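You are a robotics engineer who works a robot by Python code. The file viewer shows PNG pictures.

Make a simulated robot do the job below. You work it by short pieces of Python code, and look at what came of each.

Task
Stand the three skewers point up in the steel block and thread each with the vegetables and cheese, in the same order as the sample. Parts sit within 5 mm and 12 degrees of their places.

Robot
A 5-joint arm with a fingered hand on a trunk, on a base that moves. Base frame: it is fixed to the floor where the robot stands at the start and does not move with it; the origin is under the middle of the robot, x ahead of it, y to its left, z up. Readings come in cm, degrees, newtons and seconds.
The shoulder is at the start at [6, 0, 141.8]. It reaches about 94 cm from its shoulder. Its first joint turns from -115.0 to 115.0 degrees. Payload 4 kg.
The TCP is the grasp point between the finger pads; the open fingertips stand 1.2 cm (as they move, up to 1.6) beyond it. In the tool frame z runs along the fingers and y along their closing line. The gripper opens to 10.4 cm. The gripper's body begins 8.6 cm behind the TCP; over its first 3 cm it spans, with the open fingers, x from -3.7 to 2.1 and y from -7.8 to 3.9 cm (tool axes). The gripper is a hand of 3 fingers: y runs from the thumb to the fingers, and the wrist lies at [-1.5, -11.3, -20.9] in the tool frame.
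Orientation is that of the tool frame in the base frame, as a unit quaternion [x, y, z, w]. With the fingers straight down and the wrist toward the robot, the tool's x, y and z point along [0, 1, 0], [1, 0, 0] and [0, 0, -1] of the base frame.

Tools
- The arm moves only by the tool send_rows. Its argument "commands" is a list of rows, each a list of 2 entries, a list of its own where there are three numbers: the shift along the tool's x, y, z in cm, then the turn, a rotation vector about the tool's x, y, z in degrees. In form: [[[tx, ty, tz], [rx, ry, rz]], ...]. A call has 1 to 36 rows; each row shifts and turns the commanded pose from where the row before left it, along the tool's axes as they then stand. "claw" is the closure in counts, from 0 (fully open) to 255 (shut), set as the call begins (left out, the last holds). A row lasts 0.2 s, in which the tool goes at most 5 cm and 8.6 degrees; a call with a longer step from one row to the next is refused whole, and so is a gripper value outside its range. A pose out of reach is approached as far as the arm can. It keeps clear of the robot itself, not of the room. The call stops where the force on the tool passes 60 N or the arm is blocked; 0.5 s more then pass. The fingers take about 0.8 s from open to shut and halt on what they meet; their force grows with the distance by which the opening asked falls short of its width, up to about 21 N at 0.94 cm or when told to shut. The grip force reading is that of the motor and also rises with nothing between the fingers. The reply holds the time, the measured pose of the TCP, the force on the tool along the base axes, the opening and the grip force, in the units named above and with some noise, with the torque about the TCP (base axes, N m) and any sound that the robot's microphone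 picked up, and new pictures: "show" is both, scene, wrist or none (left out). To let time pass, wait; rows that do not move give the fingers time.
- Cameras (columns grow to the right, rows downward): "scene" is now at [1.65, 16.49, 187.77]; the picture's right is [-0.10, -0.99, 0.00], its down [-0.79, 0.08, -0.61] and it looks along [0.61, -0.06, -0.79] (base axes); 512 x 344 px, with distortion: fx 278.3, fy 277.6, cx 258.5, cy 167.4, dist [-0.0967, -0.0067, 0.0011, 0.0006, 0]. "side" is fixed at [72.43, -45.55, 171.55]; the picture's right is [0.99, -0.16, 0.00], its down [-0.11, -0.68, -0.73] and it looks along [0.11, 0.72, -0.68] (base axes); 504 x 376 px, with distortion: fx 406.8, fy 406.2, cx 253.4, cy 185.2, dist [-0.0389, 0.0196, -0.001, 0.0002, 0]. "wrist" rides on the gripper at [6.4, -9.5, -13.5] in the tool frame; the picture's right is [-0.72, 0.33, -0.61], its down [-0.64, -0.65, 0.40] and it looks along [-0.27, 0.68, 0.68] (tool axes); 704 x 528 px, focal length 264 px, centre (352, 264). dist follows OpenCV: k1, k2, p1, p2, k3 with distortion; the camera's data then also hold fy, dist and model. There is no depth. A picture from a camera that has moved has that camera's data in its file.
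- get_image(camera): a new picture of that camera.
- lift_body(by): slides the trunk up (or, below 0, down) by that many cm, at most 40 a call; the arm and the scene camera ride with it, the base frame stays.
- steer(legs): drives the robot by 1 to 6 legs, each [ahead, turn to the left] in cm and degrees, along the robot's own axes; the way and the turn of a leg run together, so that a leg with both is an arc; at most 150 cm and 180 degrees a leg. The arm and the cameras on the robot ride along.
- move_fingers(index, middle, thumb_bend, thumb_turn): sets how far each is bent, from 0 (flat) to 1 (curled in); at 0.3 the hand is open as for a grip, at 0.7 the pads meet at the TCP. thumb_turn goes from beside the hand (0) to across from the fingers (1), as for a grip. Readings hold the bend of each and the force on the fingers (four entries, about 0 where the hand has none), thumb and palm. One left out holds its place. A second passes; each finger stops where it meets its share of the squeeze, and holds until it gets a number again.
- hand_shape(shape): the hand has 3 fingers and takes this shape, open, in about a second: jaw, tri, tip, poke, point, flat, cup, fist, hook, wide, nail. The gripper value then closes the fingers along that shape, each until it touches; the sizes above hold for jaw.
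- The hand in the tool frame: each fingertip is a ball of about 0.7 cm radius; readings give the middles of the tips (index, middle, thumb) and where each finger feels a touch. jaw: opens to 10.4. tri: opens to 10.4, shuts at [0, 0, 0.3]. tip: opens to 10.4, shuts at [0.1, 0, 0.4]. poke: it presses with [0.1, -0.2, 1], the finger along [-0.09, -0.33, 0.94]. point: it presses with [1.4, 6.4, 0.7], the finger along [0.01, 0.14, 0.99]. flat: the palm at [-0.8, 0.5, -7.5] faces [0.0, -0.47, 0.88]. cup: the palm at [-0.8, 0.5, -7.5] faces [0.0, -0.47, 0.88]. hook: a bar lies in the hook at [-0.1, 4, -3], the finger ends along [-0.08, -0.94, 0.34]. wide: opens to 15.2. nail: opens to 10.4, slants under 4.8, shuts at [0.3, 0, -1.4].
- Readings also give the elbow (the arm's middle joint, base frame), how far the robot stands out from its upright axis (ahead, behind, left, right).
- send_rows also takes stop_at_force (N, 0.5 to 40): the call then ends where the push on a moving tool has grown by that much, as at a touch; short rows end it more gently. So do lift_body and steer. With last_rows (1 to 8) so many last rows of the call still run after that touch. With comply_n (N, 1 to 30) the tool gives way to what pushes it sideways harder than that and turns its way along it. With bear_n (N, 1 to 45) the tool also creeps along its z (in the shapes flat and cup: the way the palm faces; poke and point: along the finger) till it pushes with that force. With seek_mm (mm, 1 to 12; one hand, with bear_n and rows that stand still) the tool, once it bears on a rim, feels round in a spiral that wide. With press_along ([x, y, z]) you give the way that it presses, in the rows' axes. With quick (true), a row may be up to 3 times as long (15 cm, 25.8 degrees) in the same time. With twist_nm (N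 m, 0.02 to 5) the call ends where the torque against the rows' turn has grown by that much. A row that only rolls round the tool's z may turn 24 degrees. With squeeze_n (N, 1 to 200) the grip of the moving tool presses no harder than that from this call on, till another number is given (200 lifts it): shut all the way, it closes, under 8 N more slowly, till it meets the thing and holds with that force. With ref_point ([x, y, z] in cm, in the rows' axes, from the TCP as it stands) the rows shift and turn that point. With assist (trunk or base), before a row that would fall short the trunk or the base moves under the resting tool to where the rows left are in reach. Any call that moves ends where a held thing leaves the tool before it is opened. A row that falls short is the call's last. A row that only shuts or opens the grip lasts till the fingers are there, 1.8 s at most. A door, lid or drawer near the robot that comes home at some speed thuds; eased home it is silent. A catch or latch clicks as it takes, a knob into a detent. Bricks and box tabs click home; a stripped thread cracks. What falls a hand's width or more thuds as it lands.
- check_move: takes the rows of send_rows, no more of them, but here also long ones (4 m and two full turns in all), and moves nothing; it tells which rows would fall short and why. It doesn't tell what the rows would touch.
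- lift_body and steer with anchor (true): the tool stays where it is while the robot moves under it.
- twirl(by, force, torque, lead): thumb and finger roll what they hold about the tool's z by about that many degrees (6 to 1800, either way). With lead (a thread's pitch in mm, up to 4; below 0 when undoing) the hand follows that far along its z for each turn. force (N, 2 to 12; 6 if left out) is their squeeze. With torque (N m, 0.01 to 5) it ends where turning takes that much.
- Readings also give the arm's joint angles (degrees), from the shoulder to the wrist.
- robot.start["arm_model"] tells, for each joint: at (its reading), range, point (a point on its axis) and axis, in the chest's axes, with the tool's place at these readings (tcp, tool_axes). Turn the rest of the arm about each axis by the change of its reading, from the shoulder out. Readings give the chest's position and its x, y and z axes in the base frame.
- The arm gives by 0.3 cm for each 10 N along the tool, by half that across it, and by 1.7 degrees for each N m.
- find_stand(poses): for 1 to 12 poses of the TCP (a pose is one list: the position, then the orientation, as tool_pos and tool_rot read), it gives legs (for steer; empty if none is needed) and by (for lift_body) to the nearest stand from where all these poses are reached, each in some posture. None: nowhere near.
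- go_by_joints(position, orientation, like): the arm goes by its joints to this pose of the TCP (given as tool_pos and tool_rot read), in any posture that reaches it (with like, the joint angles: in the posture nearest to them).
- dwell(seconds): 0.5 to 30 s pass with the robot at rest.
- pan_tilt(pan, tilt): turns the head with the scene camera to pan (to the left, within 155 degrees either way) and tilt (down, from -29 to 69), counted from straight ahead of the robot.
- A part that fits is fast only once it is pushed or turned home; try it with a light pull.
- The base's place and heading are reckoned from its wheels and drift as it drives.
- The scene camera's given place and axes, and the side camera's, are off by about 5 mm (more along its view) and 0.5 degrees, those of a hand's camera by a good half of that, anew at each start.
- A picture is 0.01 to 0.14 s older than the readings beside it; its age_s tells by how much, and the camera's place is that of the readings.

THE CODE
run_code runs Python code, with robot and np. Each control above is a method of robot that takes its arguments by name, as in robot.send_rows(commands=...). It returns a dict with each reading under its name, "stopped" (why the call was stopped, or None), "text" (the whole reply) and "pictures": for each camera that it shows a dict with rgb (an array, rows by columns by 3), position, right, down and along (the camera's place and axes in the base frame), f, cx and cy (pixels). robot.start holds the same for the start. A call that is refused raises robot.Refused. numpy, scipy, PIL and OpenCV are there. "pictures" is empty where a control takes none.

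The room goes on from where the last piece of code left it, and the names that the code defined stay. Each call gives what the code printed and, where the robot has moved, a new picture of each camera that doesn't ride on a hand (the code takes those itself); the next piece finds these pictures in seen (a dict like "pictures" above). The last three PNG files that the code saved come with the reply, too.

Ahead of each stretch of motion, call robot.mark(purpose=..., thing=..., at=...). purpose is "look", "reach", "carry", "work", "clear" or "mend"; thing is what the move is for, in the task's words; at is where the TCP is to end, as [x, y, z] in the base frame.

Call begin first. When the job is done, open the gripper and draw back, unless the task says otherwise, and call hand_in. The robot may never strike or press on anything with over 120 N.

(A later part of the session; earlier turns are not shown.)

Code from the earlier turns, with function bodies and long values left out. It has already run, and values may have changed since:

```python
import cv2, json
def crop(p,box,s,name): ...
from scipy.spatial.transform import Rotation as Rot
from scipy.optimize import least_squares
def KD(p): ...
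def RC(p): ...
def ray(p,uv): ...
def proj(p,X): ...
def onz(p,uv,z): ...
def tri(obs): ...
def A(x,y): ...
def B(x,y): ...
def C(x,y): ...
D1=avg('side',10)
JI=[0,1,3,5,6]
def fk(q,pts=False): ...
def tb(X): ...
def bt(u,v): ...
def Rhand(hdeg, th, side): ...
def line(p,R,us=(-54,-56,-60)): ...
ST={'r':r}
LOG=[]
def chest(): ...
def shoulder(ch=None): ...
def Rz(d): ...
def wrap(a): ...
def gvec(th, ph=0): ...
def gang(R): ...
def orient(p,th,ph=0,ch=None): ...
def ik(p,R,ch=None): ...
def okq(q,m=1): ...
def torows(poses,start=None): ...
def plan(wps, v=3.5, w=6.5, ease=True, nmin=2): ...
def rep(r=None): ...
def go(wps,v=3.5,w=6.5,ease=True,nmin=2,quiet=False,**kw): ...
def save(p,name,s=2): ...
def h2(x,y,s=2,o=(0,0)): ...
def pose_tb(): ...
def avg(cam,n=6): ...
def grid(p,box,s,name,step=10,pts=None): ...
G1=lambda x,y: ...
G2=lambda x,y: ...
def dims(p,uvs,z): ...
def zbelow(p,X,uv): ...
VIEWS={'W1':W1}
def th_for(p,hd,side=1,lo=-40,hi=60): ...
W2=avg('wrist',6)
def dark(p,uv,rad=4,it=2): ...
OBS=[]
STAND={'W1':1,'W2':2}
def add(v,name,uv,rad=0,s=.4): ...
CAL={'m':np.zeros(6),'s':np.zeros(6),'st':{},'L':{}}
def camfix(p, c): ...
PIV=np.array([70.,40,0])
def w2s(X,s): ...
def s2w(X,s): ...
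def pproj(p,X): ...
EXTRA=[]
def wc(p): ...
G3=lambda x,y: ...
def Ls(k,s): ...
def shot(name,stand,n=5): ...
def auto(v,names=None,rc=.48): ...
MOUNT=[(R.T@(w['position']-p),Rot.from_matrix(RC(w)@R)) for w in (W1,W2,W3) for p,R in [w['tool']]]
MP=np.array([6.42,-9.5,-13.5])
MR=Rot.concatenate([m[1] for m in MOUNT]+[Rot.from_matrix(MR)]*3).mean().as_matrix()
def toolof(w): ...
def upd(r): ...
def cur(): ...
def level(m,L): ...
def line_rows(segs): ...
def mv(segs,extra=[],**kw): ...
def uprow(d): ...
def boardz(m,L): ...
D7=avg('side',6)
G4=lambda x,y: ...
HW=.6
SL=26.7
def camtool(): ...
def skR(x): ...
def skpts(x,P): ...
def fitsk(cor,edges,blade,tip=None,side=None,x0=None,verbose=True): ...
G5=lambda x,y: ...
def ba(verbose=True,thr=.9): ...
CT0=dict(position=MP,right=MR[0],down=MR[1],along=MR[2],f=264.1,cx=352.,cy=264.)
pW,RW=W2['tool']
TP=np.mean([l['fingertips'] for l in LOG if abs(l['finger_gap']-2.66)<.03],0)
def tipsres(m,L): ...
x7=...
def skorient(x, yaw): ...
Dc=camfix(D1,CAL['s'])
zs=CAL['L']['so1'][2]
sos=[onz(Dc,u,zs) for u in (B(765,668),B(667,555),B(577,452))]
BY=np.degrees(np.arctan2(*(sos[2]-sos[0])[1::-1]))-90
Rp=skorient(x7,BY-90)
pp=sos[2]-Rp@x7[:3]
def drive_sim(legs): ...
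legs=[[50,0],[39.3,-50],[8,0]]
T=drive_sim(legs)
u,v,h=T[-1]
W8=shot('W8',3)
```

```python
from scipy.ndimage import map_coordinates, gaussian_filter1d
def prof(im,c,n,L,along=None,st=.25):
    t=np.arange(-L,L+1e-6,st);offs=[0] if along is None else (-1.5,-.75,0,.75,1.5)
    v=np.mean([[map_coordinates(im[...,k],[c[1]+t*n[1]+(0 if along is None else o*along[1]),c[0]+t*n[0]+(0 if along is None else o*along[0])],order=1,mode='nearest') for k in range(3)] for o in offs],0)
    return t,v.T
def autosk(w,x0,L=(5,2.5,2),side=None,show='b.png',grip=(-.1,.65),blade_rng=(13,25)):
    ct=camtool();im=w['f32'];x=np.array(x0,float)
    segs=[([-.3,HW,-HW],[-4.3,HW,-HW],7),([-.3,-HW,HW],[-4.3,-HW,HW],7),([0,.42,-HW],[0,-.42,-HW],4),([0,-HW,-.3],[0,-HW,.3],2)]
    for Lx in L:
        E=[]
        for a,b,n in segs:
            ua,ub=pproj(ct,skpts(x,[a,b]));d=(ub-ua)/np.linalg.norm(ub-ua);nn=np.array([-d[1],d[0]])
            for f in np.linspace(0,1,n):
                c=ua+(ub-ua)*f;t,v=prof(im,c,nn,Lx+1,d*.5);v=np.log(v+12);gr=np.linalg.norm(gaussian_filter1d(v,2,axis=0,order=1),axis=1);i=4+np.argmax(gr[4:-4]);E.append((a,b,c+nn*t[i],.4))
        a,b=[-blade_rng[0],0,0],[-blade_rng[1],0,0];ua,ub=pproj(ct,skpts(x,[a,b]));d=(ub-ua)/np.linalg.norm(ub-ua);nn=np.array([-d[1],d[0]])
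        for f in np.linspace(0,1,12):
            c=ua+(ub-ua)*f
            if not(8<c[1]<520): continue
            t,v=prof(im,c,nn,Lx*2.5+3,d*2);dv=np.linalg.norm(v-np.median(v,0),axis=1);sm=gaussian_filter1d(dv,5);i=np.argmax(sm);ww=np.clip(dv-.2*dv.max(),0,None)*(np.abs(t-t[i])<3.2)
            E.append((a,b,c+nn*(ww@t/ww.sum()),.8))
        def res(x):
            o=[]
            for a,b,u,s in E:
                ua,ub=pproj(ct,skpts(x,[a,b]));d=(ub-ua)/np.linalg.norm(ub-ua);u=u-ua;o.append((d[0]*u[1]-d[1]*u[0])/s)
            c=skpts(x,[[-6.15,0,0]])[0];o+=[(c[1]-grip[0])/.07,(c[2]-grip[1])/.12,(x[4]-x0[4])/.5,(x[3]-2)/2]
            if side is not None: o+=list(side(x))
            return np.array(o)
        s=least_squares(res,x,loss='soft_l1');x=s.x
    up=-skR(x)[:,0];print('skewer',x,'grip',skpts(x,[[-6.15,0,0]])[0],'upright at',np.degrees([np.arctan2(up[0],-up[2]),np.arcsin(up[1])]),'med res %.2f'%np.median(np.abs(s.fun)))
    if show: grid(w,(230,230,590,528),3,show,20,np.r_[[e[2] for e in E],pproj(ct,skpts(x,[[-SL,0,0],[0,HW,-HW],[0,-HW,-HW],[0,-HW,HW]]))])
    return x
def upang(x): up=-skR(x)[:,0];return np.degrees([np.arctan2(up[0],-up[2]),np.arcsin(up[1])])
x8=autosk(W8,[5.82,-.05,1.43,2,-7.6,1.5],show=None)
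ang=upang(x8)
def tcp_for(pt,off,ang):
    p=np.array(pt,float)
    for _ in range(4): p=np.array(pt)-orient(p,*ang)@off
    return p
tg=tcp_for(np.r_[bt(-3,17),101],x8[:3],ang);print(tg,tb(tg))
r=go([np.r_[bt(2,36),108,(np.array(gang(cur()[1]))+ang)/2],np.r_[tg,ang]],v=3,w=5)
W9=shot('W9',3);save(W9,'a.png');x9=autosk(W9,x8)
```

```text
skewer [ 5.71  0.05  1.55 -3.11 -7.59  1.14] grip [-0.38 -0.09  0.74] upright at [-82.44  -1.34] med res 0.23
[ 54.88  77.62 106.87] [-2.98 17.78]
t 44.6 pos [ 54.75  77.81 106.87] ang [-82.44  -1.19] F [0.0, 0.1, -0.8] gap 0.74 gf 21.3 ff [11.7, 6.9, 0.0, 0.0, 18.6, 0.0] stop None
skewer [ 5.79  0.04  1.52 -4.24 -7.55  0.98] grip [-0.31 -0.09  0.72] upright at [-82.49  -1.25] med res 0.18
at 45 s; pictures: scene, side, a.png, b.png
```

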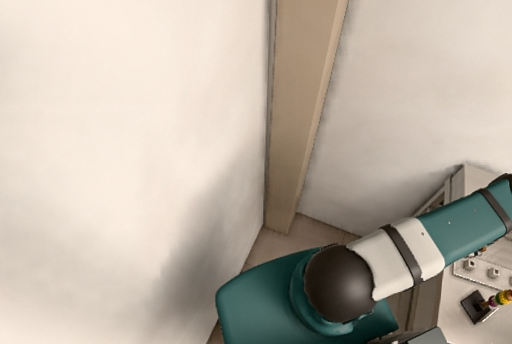

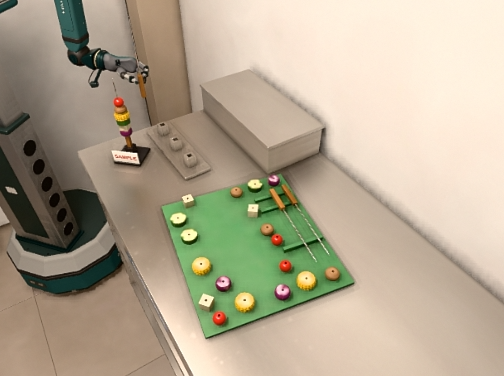

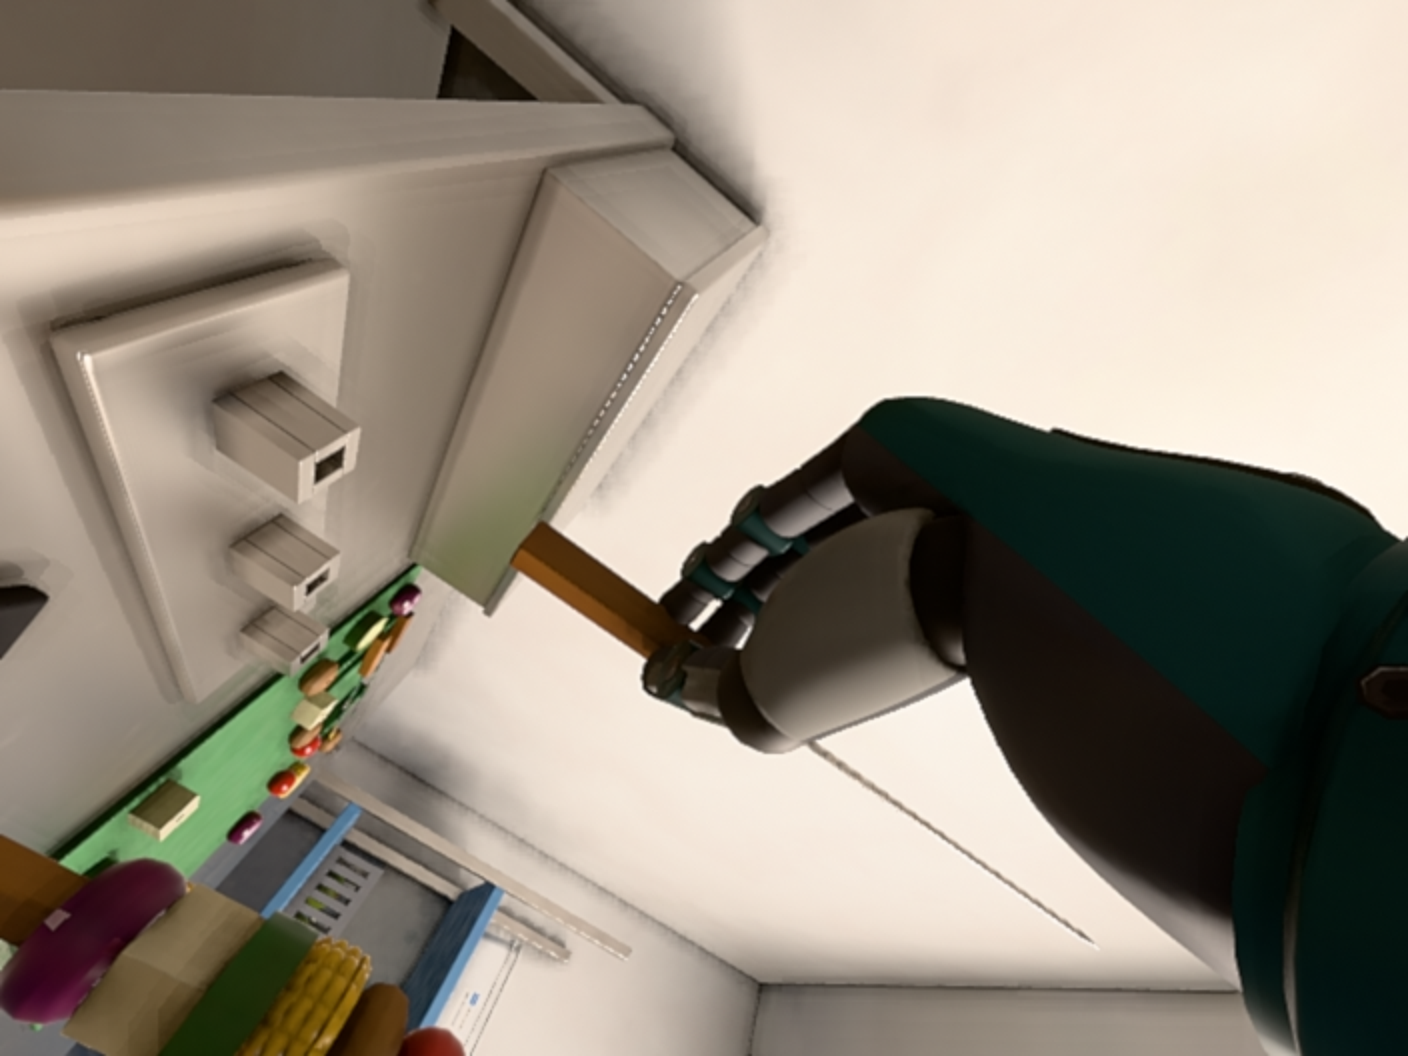

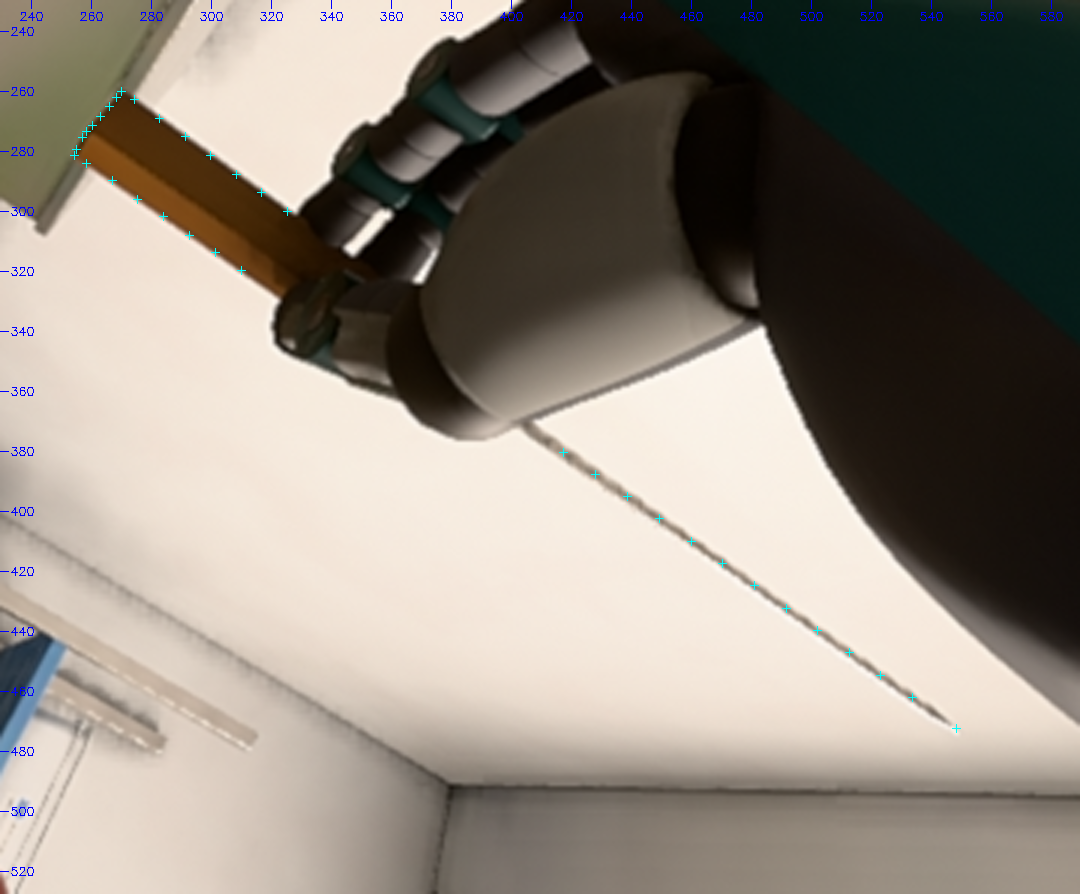

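```python
grid(W9,(100,175,200,345),8,'a.png')
```

```text
at 45 s; pictures: a.png
```

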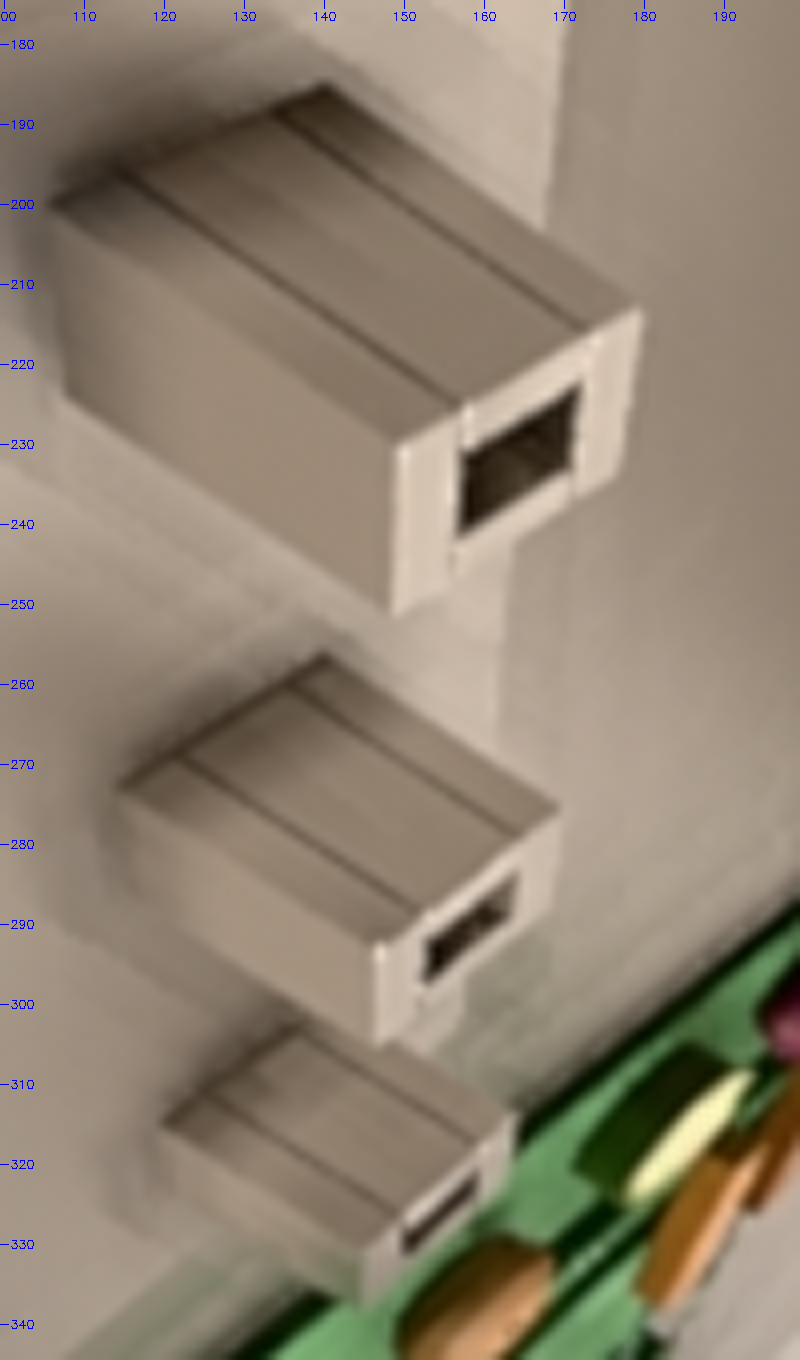

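```python
CAL['B']=np.array([64.3,63.05,92.98,24.5,10,.72,1.4,3.6])
def blockpt(name,b):
    # 'B<socket><c|i|o|f><su><sv>' : centre, inner corner, outer corner, foot corner
    i=int(name[1])-2;k=name[2];su,sv=[(1 if c=='+' else -1) for c in (name[3:5] if k!='c' else '++')]
    h={'c':0,'i':b[5],'o':b[6],'f':b[6]}[k];c,s=np.cos(np.radians(b[3])),np.sin(np.radians(b[3]));u,v=su*h,sv*h+i*b[4]
    return np.array([b[0]+u*c-v*s,b[1]+u*s+v*c,b[2]-(b[7] if k=='f' else 0)])
FROZEN=set()
def ba(verbose=True,thr=1.2,only=None):
    cnt={}
    for o in OBS: cnt.setdefault(o[1],[]).append(o)
    names=[k for k in cnt if len(cnt[k])>=2 and k[0]!='B'];bn=[k for k in cnt if k[0]=='B'];sts=sorted(set(STAND.values()))
    L0=[CAL['L'][k] if k in CAL['L'] else tri([(VIEWS[o[0]],o[2]) for o in cnt[k]])[0] for k in names]
    byv={}
    for o in OBS:
        if o[1] in names or o[1] in bn: byv.setdefault(o[0],[]).append(o)
    vs=[v for v in byv if v in STAND];n1=20+3*len(sts);n2=n1+6*len(vs)
    x0=np.r_[CAL['m'],CAL['s'],CAL['B'],np.ravel([CAL['st'].get(s,np.zeros(3)) for s in sts]),np.ravel([CAL['v'].get(v,np.zeros(6)) for v in vs]),np.ravel(L0)]
    ix={k:i for i,k in enumerate(names+bn)}
    pre={v:(np.array(VIEWS[v]['position']),RC(VIEWS[v]),[ix[o[1]] for o in os_],np.array([o[2] for o in os_]),np.array([[o[3]] for o in os_])) for v,os_ in byv.items()}
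    def res(x,split=False):
        m,s,b=x[:6],x[6:12],x[12:20];S=x[20:n1].reshape(-1,3);N=x[n1:n2].reshape(-1,6);L=np.r_[x[n2:].reshape(-1,3),[blockpt(k,b) for k in bn]];out=[]
        for v,(pos,M,ii,uo,sg) in pre.items():
            X=L[ii]
            if v in STAND:
                st=S[sts.index(STAND[v])];Xs=(X-PIV)@cv2.Rodrigues(np.radians([0,0,st[2]]))[0].T+PIV+[st[0],st[1],0]
                c=m+N[vs.index(v)];Y=((Xs-pos)@M.T-c[:3])@cv2.Rodrigues(np.radians(c[3:]))[0];uv=Y[:,:2]/Y[:,2:]*264.1+[352,264]
            else: uv=pproj(camfix(VIEWS[v],s),X)
            e=uv-uo
            if split and (only is None or v in only): print(v,{o[1]:tuple(ee.round(1).tolist()) for o,ee in zip(byv[v],e) if np.abs(ee).max()>split},'rms %.2f'%np.sqrt((e**2).mean()),N[vs.index(v)] if v in vs else '')
            out.append((e/sg).ravel())
        out+=[m/[.2,.2,.25,.25,.25,.25],s/[.4,.4,.7,.4,.4,.4],(S/[2,2,2]).ravel(),(N/[.06,.06,.06,.08,.08,.08]).ravel()]+[f(m,dict(zip(names,L))) for f in EXTRA]
        return np.concatenate(out)
    sol=least_squares(res,x0,loss='soft_l1',f_scale=2,ftol=1e-4);x=sol.x
    CAL['m'],CAL['s'],CAL['B']=x[:6],x[6:12],x[12:20];CAL['st']=dict(zip(sts,x[20:n1].reshape(-1,3)));CAL['v']=dict(zip(vs,x[n1:n2].reshape(-1,6)));CAL['L'].update(dict(zip(names,x[n2:].reshape(-1,3))))
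    sd=np.sqrt(np.diag(np.linalg.pinv(sol.jac.T@sol.jac)))
    if verbose:
        res(x,thr);print('mount',CAL['m'],sd[:6],'side',CAL['s'],'\nblock',CAL['B'],sd[12:20],'stands',CAL['st'])
OBS[:]=[(o[0],'B'+o[1][2]+'c',o[2],o[3]) if o[1][:2]=='so' else o for o in OBS]
G6=lambda x,y:h2(x,y,8,(100,175))
for k,u in {'3i-+':(462,452),'3i++':(584,378),'3i+-':(572,470),'3i--':(459,542),'3o-+':(396,443),'3o++':(644,308),'3o+-':(620,475),'3o--':(390,615),'3f-+':(48,200),'3f++':(325,83),'3f--':(66,400),
 '2i-+':(425,940),'2i++':(520,870),'2i+-':(513,920),'2i--':(423,987),'2o-+':(373,947),'2o++':(562,805),'2o--':(372,1048),'2f-+':(115,785),'2f++':(327,652),'1i-+':(404,1235),'1i++':(478,1175),'1i+-':(474,1200),'1i--':(402,1257),'1o++':(517,1112),'1f-+':(160,1122)}.items(): add('W9','B'+k,G6(*u),0,.6)
for k,u in {'1i-+':(252,303),'1i++':(330,238),'1i+-':(497,272),'1i--':(422,340),'1o-+':(130,325),'1o++':(298,187),'1o+-':(608,257),'1o--':(460,392),'1f--':(612,648)}.items(): add('W1','B'+k,G2(*u),0,.7)
ba()
def sock(i,st): return w2s(blockpt('B%dc'%i,CAL['B']),CAL['st'][st])
print(sock(3,3),CAL['B'][3]+CAL['st'][3][2])
p,R=cur();print('handle end',p+R@x9[:3])
Rq=orient(tcp_for(sock(3,3),x9[:3],upang(x9)),*upang(x9));f=Rq@skR(x9)[:,2];print('handle yaw',np.degrees(np.arctan2(f[1],f[0]))+90,'hand yaw',np.degrees(np.arctan2(Rq[1,2],Rq[0,2]))+90)
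```

```text
D {} rms 0.16 
W1 {} rms 0.29 [ 0.01 -0.02 -0.02  0.04 -0.01  0.02]
W2 {} rms 0.40 [-0.04  0.05  0.01 -0.01 -0.03  0.02]
W3 {} rms 0.22 [-0.03  0.01  0.01 -0.06  0.03  0.01]
W4 {'k1a': (0.6, -1.8)} rms 0.53 [ 0.02  0.02  0.01  0.   -0.03 -0.02]
W6 {'on1': (0.2, 1.6)} rms 0.40 [ 0.01 -0.04  0.01  0.04  0.02 -0.02]
W9 {'B1i++': (0.1, -1.2)} rms 0.38 [ 0.01  0.01  0.    0.01 -0.   -0.01]
mount [ 0.07 -0.06  0.61  0.33 -0.22 -0.04] [0.07 0.08 0.17 0.19 0.18 0.18] side [-0.02 -0.05 -0.1  -0.03  0.13 -0.15] 
block [64.27 63.   92.7  24.78  9.99  0.69  1.38  3.43] [0.76 0.75 0.14 0.56 0.12 0.01 0.02 0.05] stands {1: array([-0.04,  0.18, -0.02]), 2: array([ 0.04,  0.04, -0.23]), 3: array([-0.53,  0.11, -0.27])}
[59.7  72.23 92.7 ] 24.508843100567848
handle end [ 55.04  77.12 100.94]
handle yaw 30.044683998103473 hand yaw 25.711460743191566
at 45 s; pictures: none, as the robot has not moved
```

```python
x9=autosk(W9,x9,show=None);ang=upang(x9);s3=sock(3,3)
t1=tcp_for(s3+[0,0,3.5],x9[:3],ang);t2=tcp_for(s3+[0,0,.8],x9[:3],ang)
robot.mark(purpose='carry',thing='skewer',at=list(t2-[0,0,4.2]))
r=go([np.r_[t1,ang],np.r_[t2,ang]],v=1.8,w=4)
W10=shot('W10',3);D10=avg('side',10);x10=autosk(W10,x9,show=None)
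def blockpts(i,st,kinds='iof'): return {'B%d%s%s'%(i,k,s):w2s(blockpt('B%d%s%s'%(i,k,s),CAL['B']),CAL['st'][st]) for k in kinds for s in('++','+-','--','-+')}
grid(W10,(190,200,330,330),9,'a.png',10,np.r_[pproj(wc(W10),list(blockpts(3,3).values())),pproj(camtool(),skpts(x10,[[0,HW,-HW],[0,-HW,-HW],[0,-HW,HW]]))])
p,R=cur();E=p+R@x10[:3];print(E-s3)
Dc=camfix(D10,CAL['s']);grid(D10,(140,95,185,140),20,'b.png',5,proj(Dc,s2w(np.array([E,s3,p+R@skpts(x10,[[-8,0,0]])[0]]),CAL['st'][3])))
```

```text
skewer [ 5.71  0.03  1.49 -6.64 -7.55  0.63] grip [-0.39 -0.08  0.69] upright at [-82.5   -1.06] med res 0.21
t 47.0 pos [59.26 72.62 99.28] ang [-82.27  -1.39] F [0.1, -0.3, 0.8] gap 0.74 gf 21.2 ff [11.8, 6.9, 0.1, 0.1, 18.7, 0.1] stop None
skewer [ 5.72  0.05  1.5  -5.13 -7.56  0.84] grip [-0.38 -0.07  0.69] upright at [-82.49  -1.18] med res 0.09
[-0.21 -0.29  0.71]
at 47 s; pictures: scene, side, a.png, b.png
```

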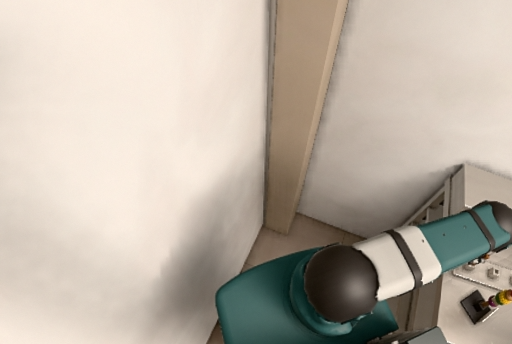

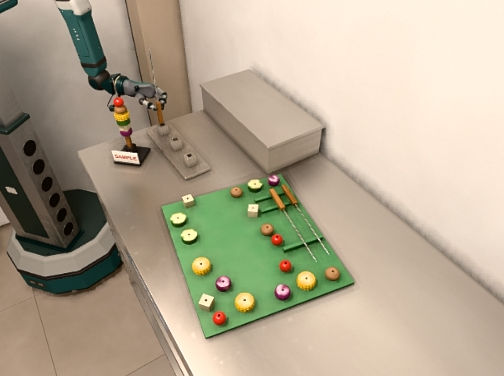

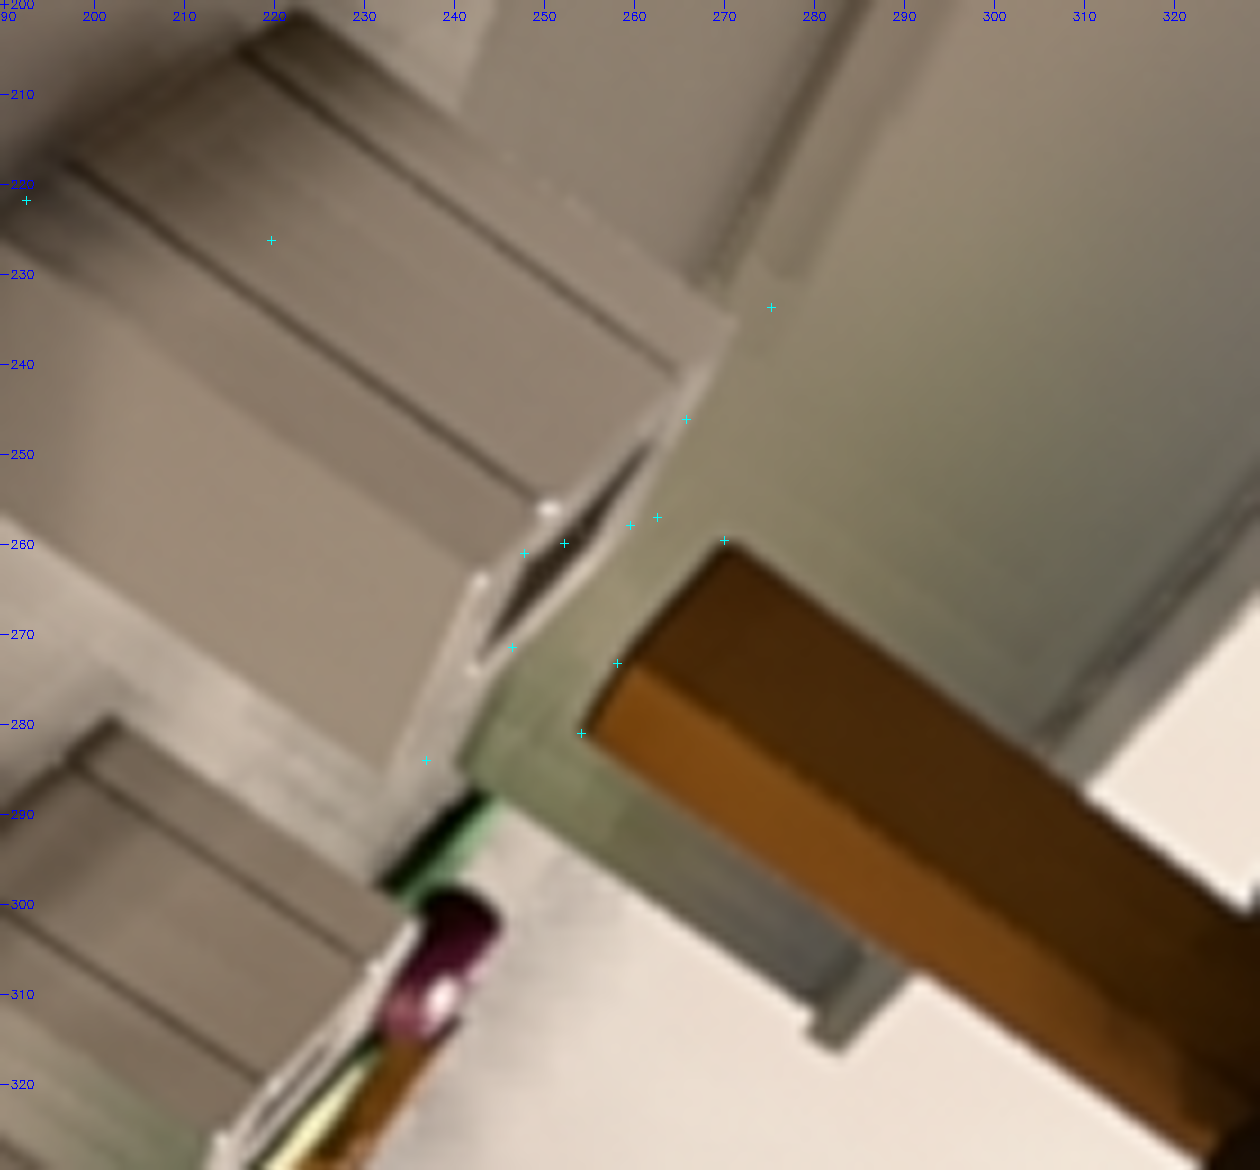

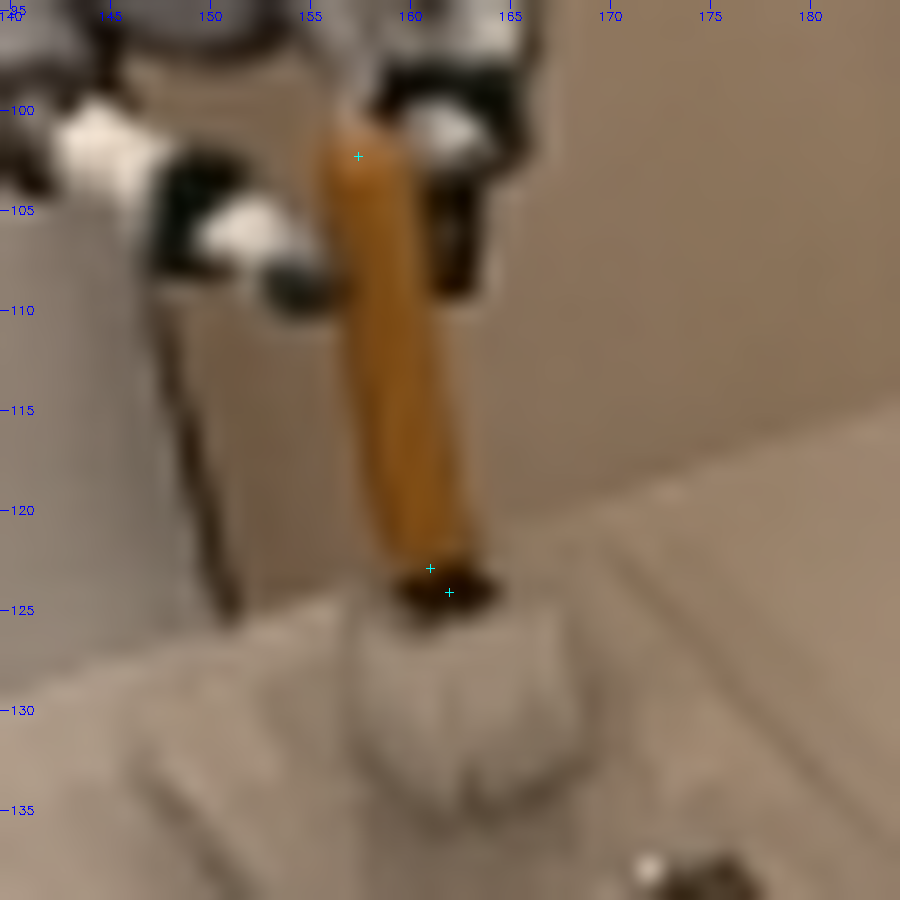

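```python
G7=lambda x,y:h2(x,y,9,(190,200))
for k,u in {'3i++':(657,432),'3i-+':(527,560),'3i--':(478,660),'3i+-':(592,540),'3o++':(738,315),'3o-+':(478,575),'3o--':(383,772),'3f++':(305,8),'2f++':(110,716),'2o++':(412,917),'2o-+':(218,1135)}.items(): add('W10','B'+k,G7(*u),0,.6)
ba(only=['W9','W10'])
def truepose(v):
    # tool pose in this stand's frame, as the picture itself gives it
    c=camfix(VIEWS[v],CAL['m']+CAL['v'].get(v,np.zeros(6)));ct=camtool();R=RC(c).T@RC(ct);return c['position']-R@ct['position'],R
x10=autosk(W10,x10,show=None)
p,R=truepose('W10');E=p+R@x10[:3];s3=sock(3,3);print(p,cur()[0],ST['r']['tool_pos'],'offset',E-s3)
grid(D10,(140,95,185,140),20,'b.png',5,proj(camfix(D10,CAL['s']),s2w(np.array([E,s3,p+R@skpts(x10,[[-8,0,0]])[0]]),CAL['st'][3])))
```

```text
W9 {'B1i++': (0.0, -1.2)} rms 0.38 [-0.04  0.05 -0.02 -0.03 -0.07 -0.03]
W10 {} rms 0.45 [ 0.07 -0.04  0.03  0.02  0.06 -0.  ]
mount [ 0.07 -0.07  0.59  0.29 -0.26 -0.14] [0.07 0.07 0.17 0.18 0.17 0.16] side [-0.01 -0.05 -0.19 -0.02  0.09 -0.1 ] 
block [64.2  63.25 92.59 24.79 10.1   0.7   1.39  3.45] [0.76 0.7  0.1  0.56 0.11 0.01 0.01 0.04] stands {1: array([-0.  ,  0.16,  0.05]), 2: array([ 0.09, -0.  , -0.16]), 3: array([-0.42, -0.45, -0.36])}
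skewer [ 5.72  0.04  1.5  -5.33 -7.56  0.74] grip [-0.37 -0.07  0.69] upright at [-82.48  -1.08] med res 0.12
[59.31 72.69 99.33] [59.26 72.62 99.28] [59.42, 72.5, 99.45] offset [-0.22 -0.02  0.87]
at 47 s; pictures: b.png
```

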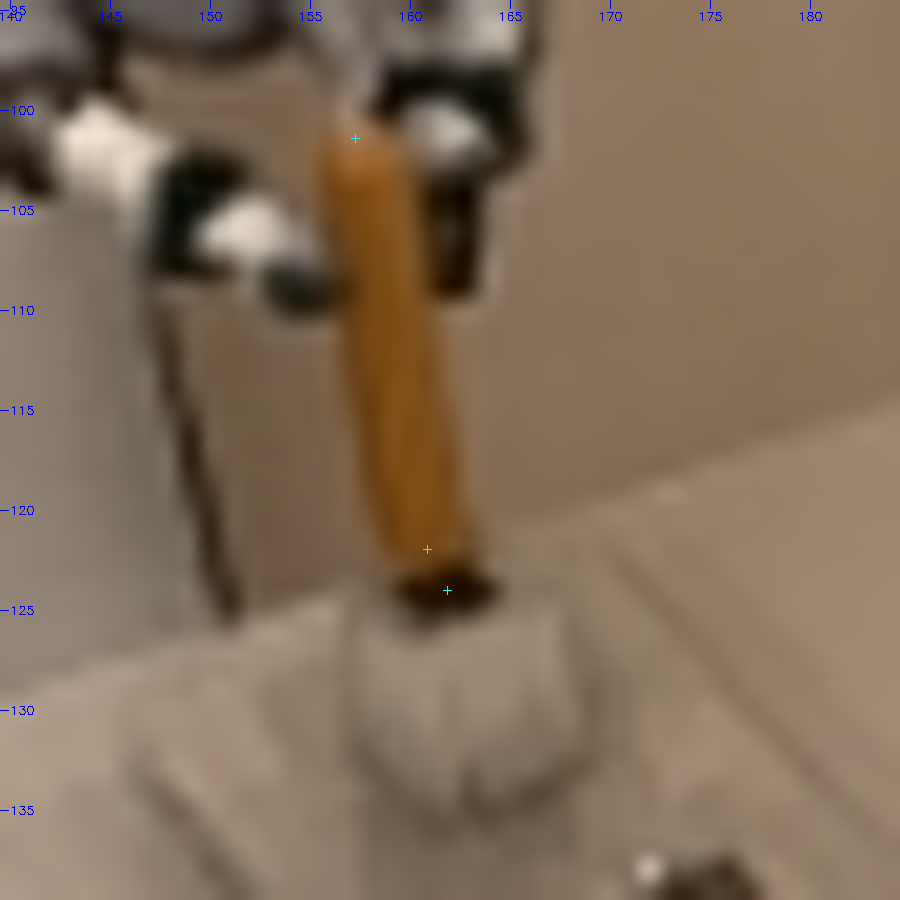

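```python
p,R=cur();c=p+[.22,.02,0]
r=mv([(c-[0,0,.3],.2),(c-[0,0,1.5],.15),(c-[0,0,3.6],.35),(c-[0,0,4.8],.12)],stop_at_force=2.5)
print('went down',p[2]-cur()[0][2],r['touch'],r['torque'],r.get('sound'))
W11=shot('W11',3);x11=autosk(W11,x10,show=None);grid(W11,(190,200,590,528),3,'a.png',20)
```

```text
t 49.2 pos [59.47 72.44 98.26] ang [-82.36  -1.24] F [0.0, -0.5, -0.5] gap 0.74 gf 21.1 ff [11.9, 6.9, 0.1, 0.0, 18.8, 0.0] stop None
went down 1.0223757996053422 [[0.66, 0.56, 0.38], [-1.04, 0.49, 0.31], [-0.04, -0.73, 0.34]] [-0.01, 0.0, 0.03] None
skewer [ 5.23  0.06  1.46 -4.7  -7.54  0.8 ] grip [-0.87 -0.06  0.66] upright at [-82.5   -1.11] med res 0.38
at 49 s; pictures: scene, side, a.png
```

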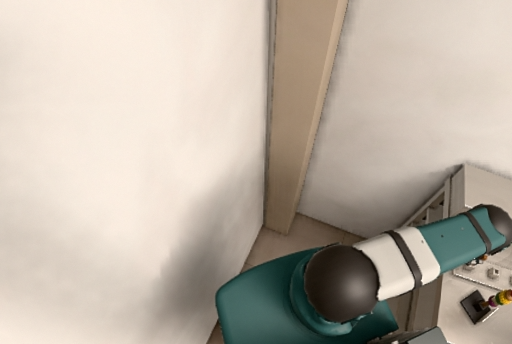

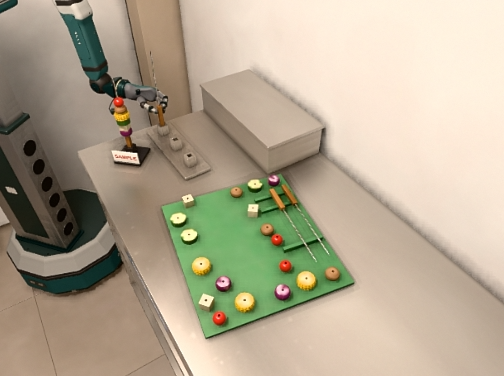

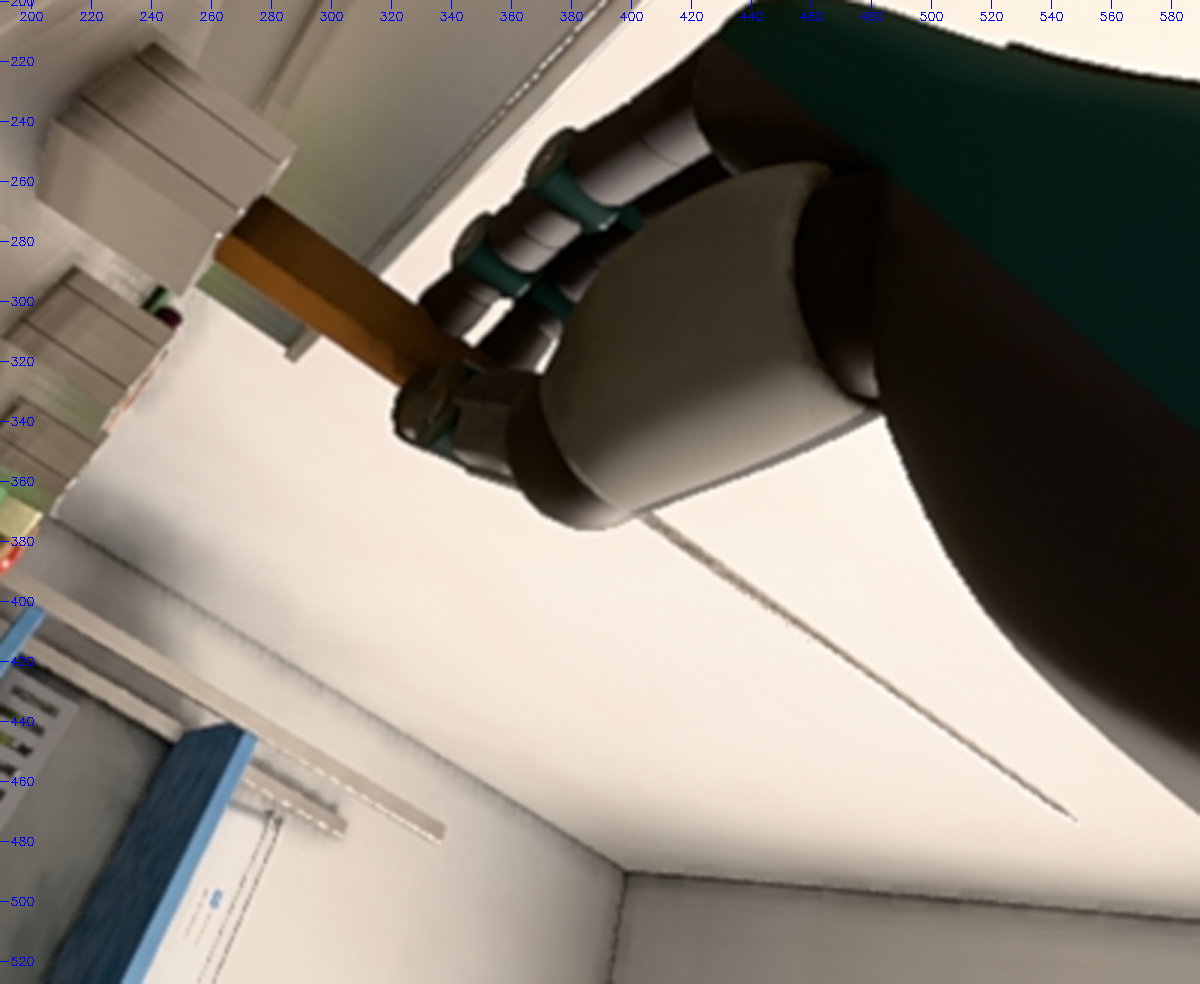

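```python
print(r['text']);grid(W11,(235,240,305,305),12,'a.png',10);D11=avg('side',10);grid(D11,(145,105,180,140),18,'b.png',5)
```

```text
t: 49.2
tool_pos: [59.49, 72.46, 98.09]
tool_rot: [0.393, 0.643, -0.357, 0.552]
ft_force: [0.0, -0.5, -0.5]
torque: [-0.01, 0.0, 0.03]
finger_gap: 0.74
finger_force: 21.1
shape: jaw
bend: [0.68, 0.69, 0.66, 1.0]
finger forces: [11.9, 6.9, 0.1, 0.0, 18.8, 0.0]
fingertips: [[0.74, 1.03, 0.39], [-1.05, 1.02, 0.32], [0.11, -1.2, 0.29]]
touch: [[0.66, 0.56, 0.38], [-1.04, 0.49, 0.31], [-0.04, -0.73, 0.34]]
joint angles: [90.7, 90.6, 0.0, 84.8, 0.0, -78.4, -86.5]
elbow: [34.6, 89.02, 137.72]
out of reach, approached as far as the arm can: row 10 (row 10: the arm can't take that pose from this posture; short by 0.3 cm and 1.0 degrees)
joints allow a turn about the tool's z of: [10.0, -10.0]
trunk travel left (down, up): [-93.1, 5.9]
robot x, y, heading: [1.76, 99.46, 63.9]
stands out: [28.6, 28.6, 32.6, 65.9]
chest position: [1.82, 99.04, 141.92]
chest axes: [[0.4418, 0.8971, 0.0], [-0.8971, 0.4418, 0.0001], [0.0001, -0.0001, 1.0]]
head pan, tilt: [-17.0, 54.9]
at 49 s; pictures: a.png, b.png
```

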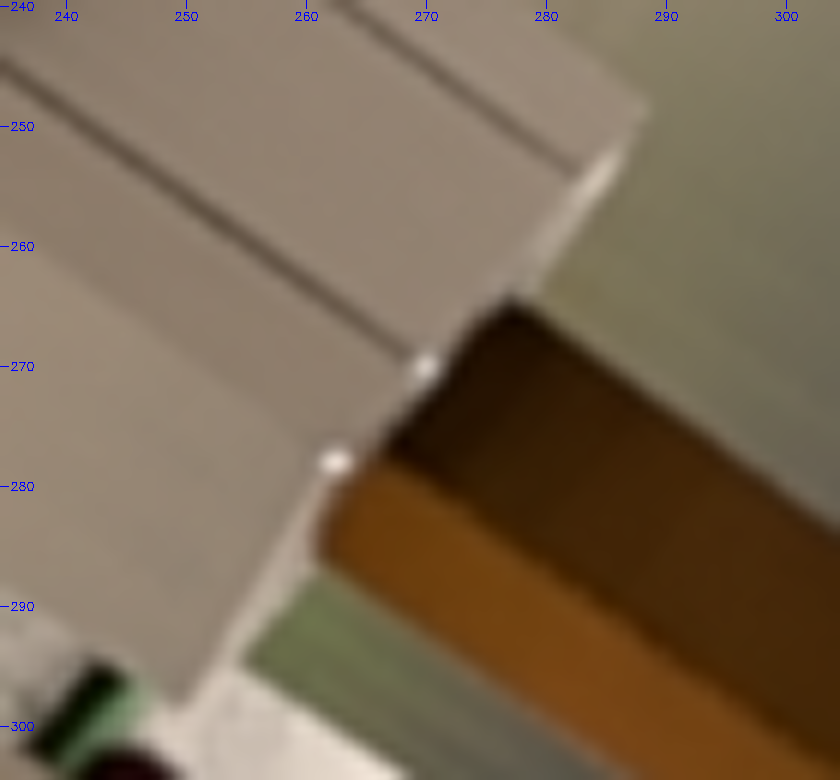

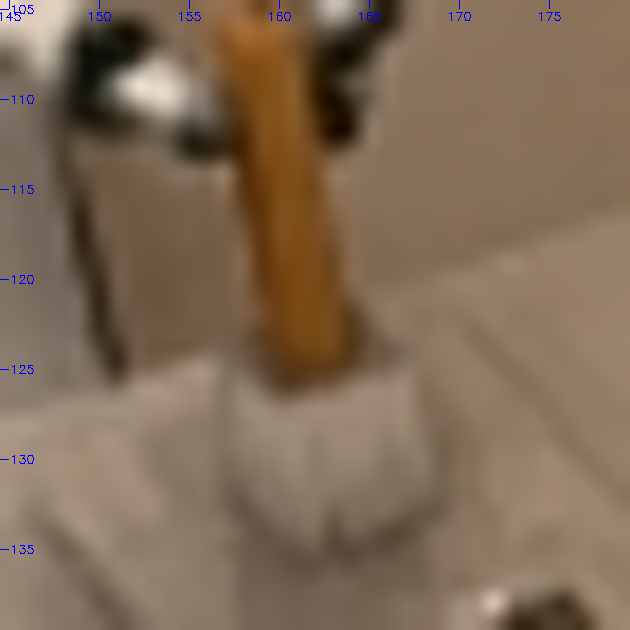

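```python
for l in LOG:
    p,R=np.array(l['tool_pos']),Rot.from_quat(l['tool_rot']).as_matrix();o=[]
    x,y,h=l['robot x, y, heading'];c=np.array(l['chest position']);hc=np.degrees(np.arctan2(l['chest axes'][0][1],l['chest axes'][0][0]))
    for ch in((np.array([x,y,c[2]]),h),(c,hc)):
        o.append(np.degrees(Rot.from_matrix(orient(p,*gang(R),ch=ch)@R.T).as_rotvec()[2]))
    pf,Rf=fk([l['joint angles'][i] for i in JI]);pf=c+Rz(hc)@pf
    print(l['t'],np.round(o,2),pf-p,np.degrees(Rot.from_matrix(Rz(hc)@Rf@R.T).as_rotvec()))
p,R=cur()
for dz in(-.5,-3.5):
    print(robot.check_move(commands=[uprow(dz)])['text'])
for yaw in(-2,-1.5,-1,-.5,.5,1,1.5,2):
    print(yaw,robot.check_move(commands=[[[0,0,0],list(R[2]*yaw)]])['text'].split('\n')[0][-70:])
```

```text
3.8 [-0.12 -0.1 ] [ 0.15  0.04 -0.  ] [0.   0.05 0.1 ]
9.2 [-0.3  -0.01] [-0.01  0.09  0.06] [0.04 0.04 0.06]
11.0 [-0.29  0.02] [0.01 0.07 0.07] [0.04 0.04 0.05]
15.4 [ 0.54 -0.08] [-0.11  0.03 -0.11] [-0.14  0.05  0.07]
19.1 [-0.19 -0.23] [0.01 0.05 0.18] [-0.09 -0.03 -0.06]
20.6 [0.19 0.14] [-0.01 -0.08  0.03] [ 0.05  0.05 -0.01]
24.8 [0.07 0.02] [-0.02 -0.1   0.11] [-0.03 -0.04 -0.01]
26.0 [-0.08 -0.13] [0.1  0.05 0.19] [-0.07  0.01 -0.02]
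28.0 [ 0.03 -0.02] [-0.01 -0.01  0.12] [-0.01  0.03 -0.03]
29.7 [0.28 0.22] [ 0.02 -0.03  0.04] [0.01 0.03 0.16]
34.7 [0.31 0.01] [ 0.08 -0.07  0.01] [-0.16  0.04 -0.12]
41.1 [-0.65 -0.09] [0.1  0.1  0.11] [-0.04  0.08 -0.02]
44.6 [-0.53 -0.18] [0.12 0.04 0.23] [-0.14 -0.1  -0.09]
47.0 [-0.29  0.03] [0.12 0.11 0.07] [-0.01 -0.1   0.15]
49.2 [-0.37 -0.05] [0.15 0.1  0.11] [-0.09 -0.05  0.09]
every row is in reach
fingertips at the last pose, as now bent (base frame): [[60.6, 72.7, 96.8], [60.7, 72.5, 98.6], [58.6, 71.7, 97.4]]
every row is in reach
fingertips at the last pose, as now bent (base frame): [[60.6, 72.6, 93.8], [60.7, 72.5, 95.6], [58.6, 71.7, 94.4]]
-2 every row is in reach
-1.5 every row is in reach
-1 every row is in reach
-0.5 every row is in reach
0.5 every row is in reach
1 every row is in reach
1.5 every row is in reach
2 every row is in reach
at 49 s; pictures: scene, side
```

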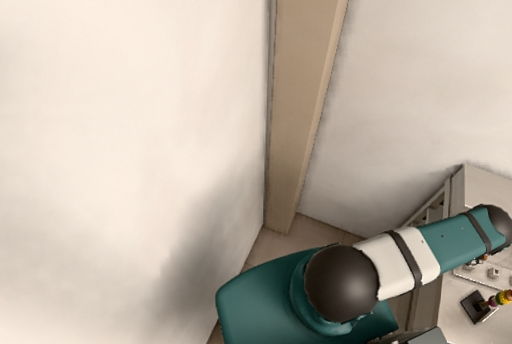

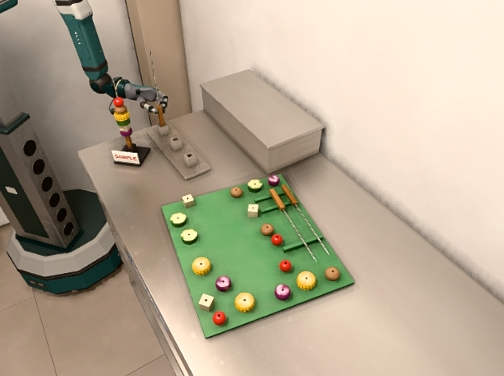

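```python
def chest():
    r=ST['r'];a=r['chest axes'][0];return np.array(r['chest position'],float),np.degrees(np.arctan2(a[1],a[0]))
def fkpose(l):
    a=l['chest axes'][0];Rc=Rz(np.degrees(np.arctan2(a[1],a[0])));pf,Rf=fk([l['joint angles'][i] for i in JI]);return np.array(l['chest position'])+Rc@pf,Rc@Rf
FKO=np.mean([Rot.from_quat(l['tool_rot']).as_matrix().T@(np.array(l['tool_pos'])-fkpose(l)[0]) for l in LOG],0);print(FKO)
def upd(r):
    ST['r']=r; w=robot.get_image(camera='wrist')['pictures']['wrist']
    p1,R1=toolof(w);p2,R2=np.array(r['tool_pos']),Rot.from_quat(r['tool_rot']).as_matrix();p3,R3=fkpose(r);p3=p3+R3@FKO
    LOG.append({**{k:v for k,v in r.items() if k!='pictures'},'est':(p1,p2,p3)})
    ST['pose']=(.35*p1+.25*p2+.4*p3,Rot.from_matrix([R1,R2,R3]).mean([1,1,2]).as_matrix())
    if 'out of reach' in r['text']: print('!!',[t for t in r['text'].split('\n') if 'out of reach' in t])
    for t in r['text'].split('\n'):
        if any(k in t for k in('sound','heard','thud','click','left the')): print('>>',t)
    return r
def torows(poses,start=None):
    p,R=start or cur(); R=orient(p,*gang(R)); rows=[]
    for p2,R2 in poses:
        rows.append([[round(float(x),4) for x in R.T@(p2-p)],[round(float(x),4) for x in Rot.from_matrix(R.T@R2).as_rotvec(degrees=True)]]);p,R=p2,R2
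    return rows
upd(ST['r']);p,R=cur();print(LOG[-1]['est'])
r=mv([(p-[0,0,2.5],.35),(p-[0,0,3.9],.12)],stop_at_force=4)
print('went down',p[2]-cur()[0][2],r['touch'],r['torque'],LOG[-1]['est'])
W12=shot('W12',3);grid(W12,(190,200,590,528),3,'a.png',20)
```

```text
[ 0.01 -0.04  0.04]
!! ["out of reach, approached as far as the arm can: row 10 (row 10: the arm can't take that pose from this posture; short by 0.3 cm and 1.0 degrees)"]
(array([59.47, 72.44, 98.26]), array([59.49, 72.46, 98.09]), array([59.62, 72.51, 98.19]))
t 52.6 pos [59.59 72.55 95.14] ang [-82.27  -1.44] F [0.9, 0.3, 2.0] gap 0.74 gf 21.2 ff [11.9, 6.9, 0.1, 0.0, 18.9, 0.0] stop stopped in row 14: the force on the tool changed by as much as was asked; the commanded pose now lies on the row's line, as far along as the tool got
went down 3.0488074427189247 [[0.74, 0.6, 0.42], [-1.11, 0.54, 0.25], [0.06, -0.73, 0.35]] [0.01, -0.03, 0.02] (array([59.54, 72.58, 95.09]), array([59.63, 72.57, 95.15]), array([59.61, 72.51, 95.18]))
at 53 s; pictures: scene, side, a.png
```

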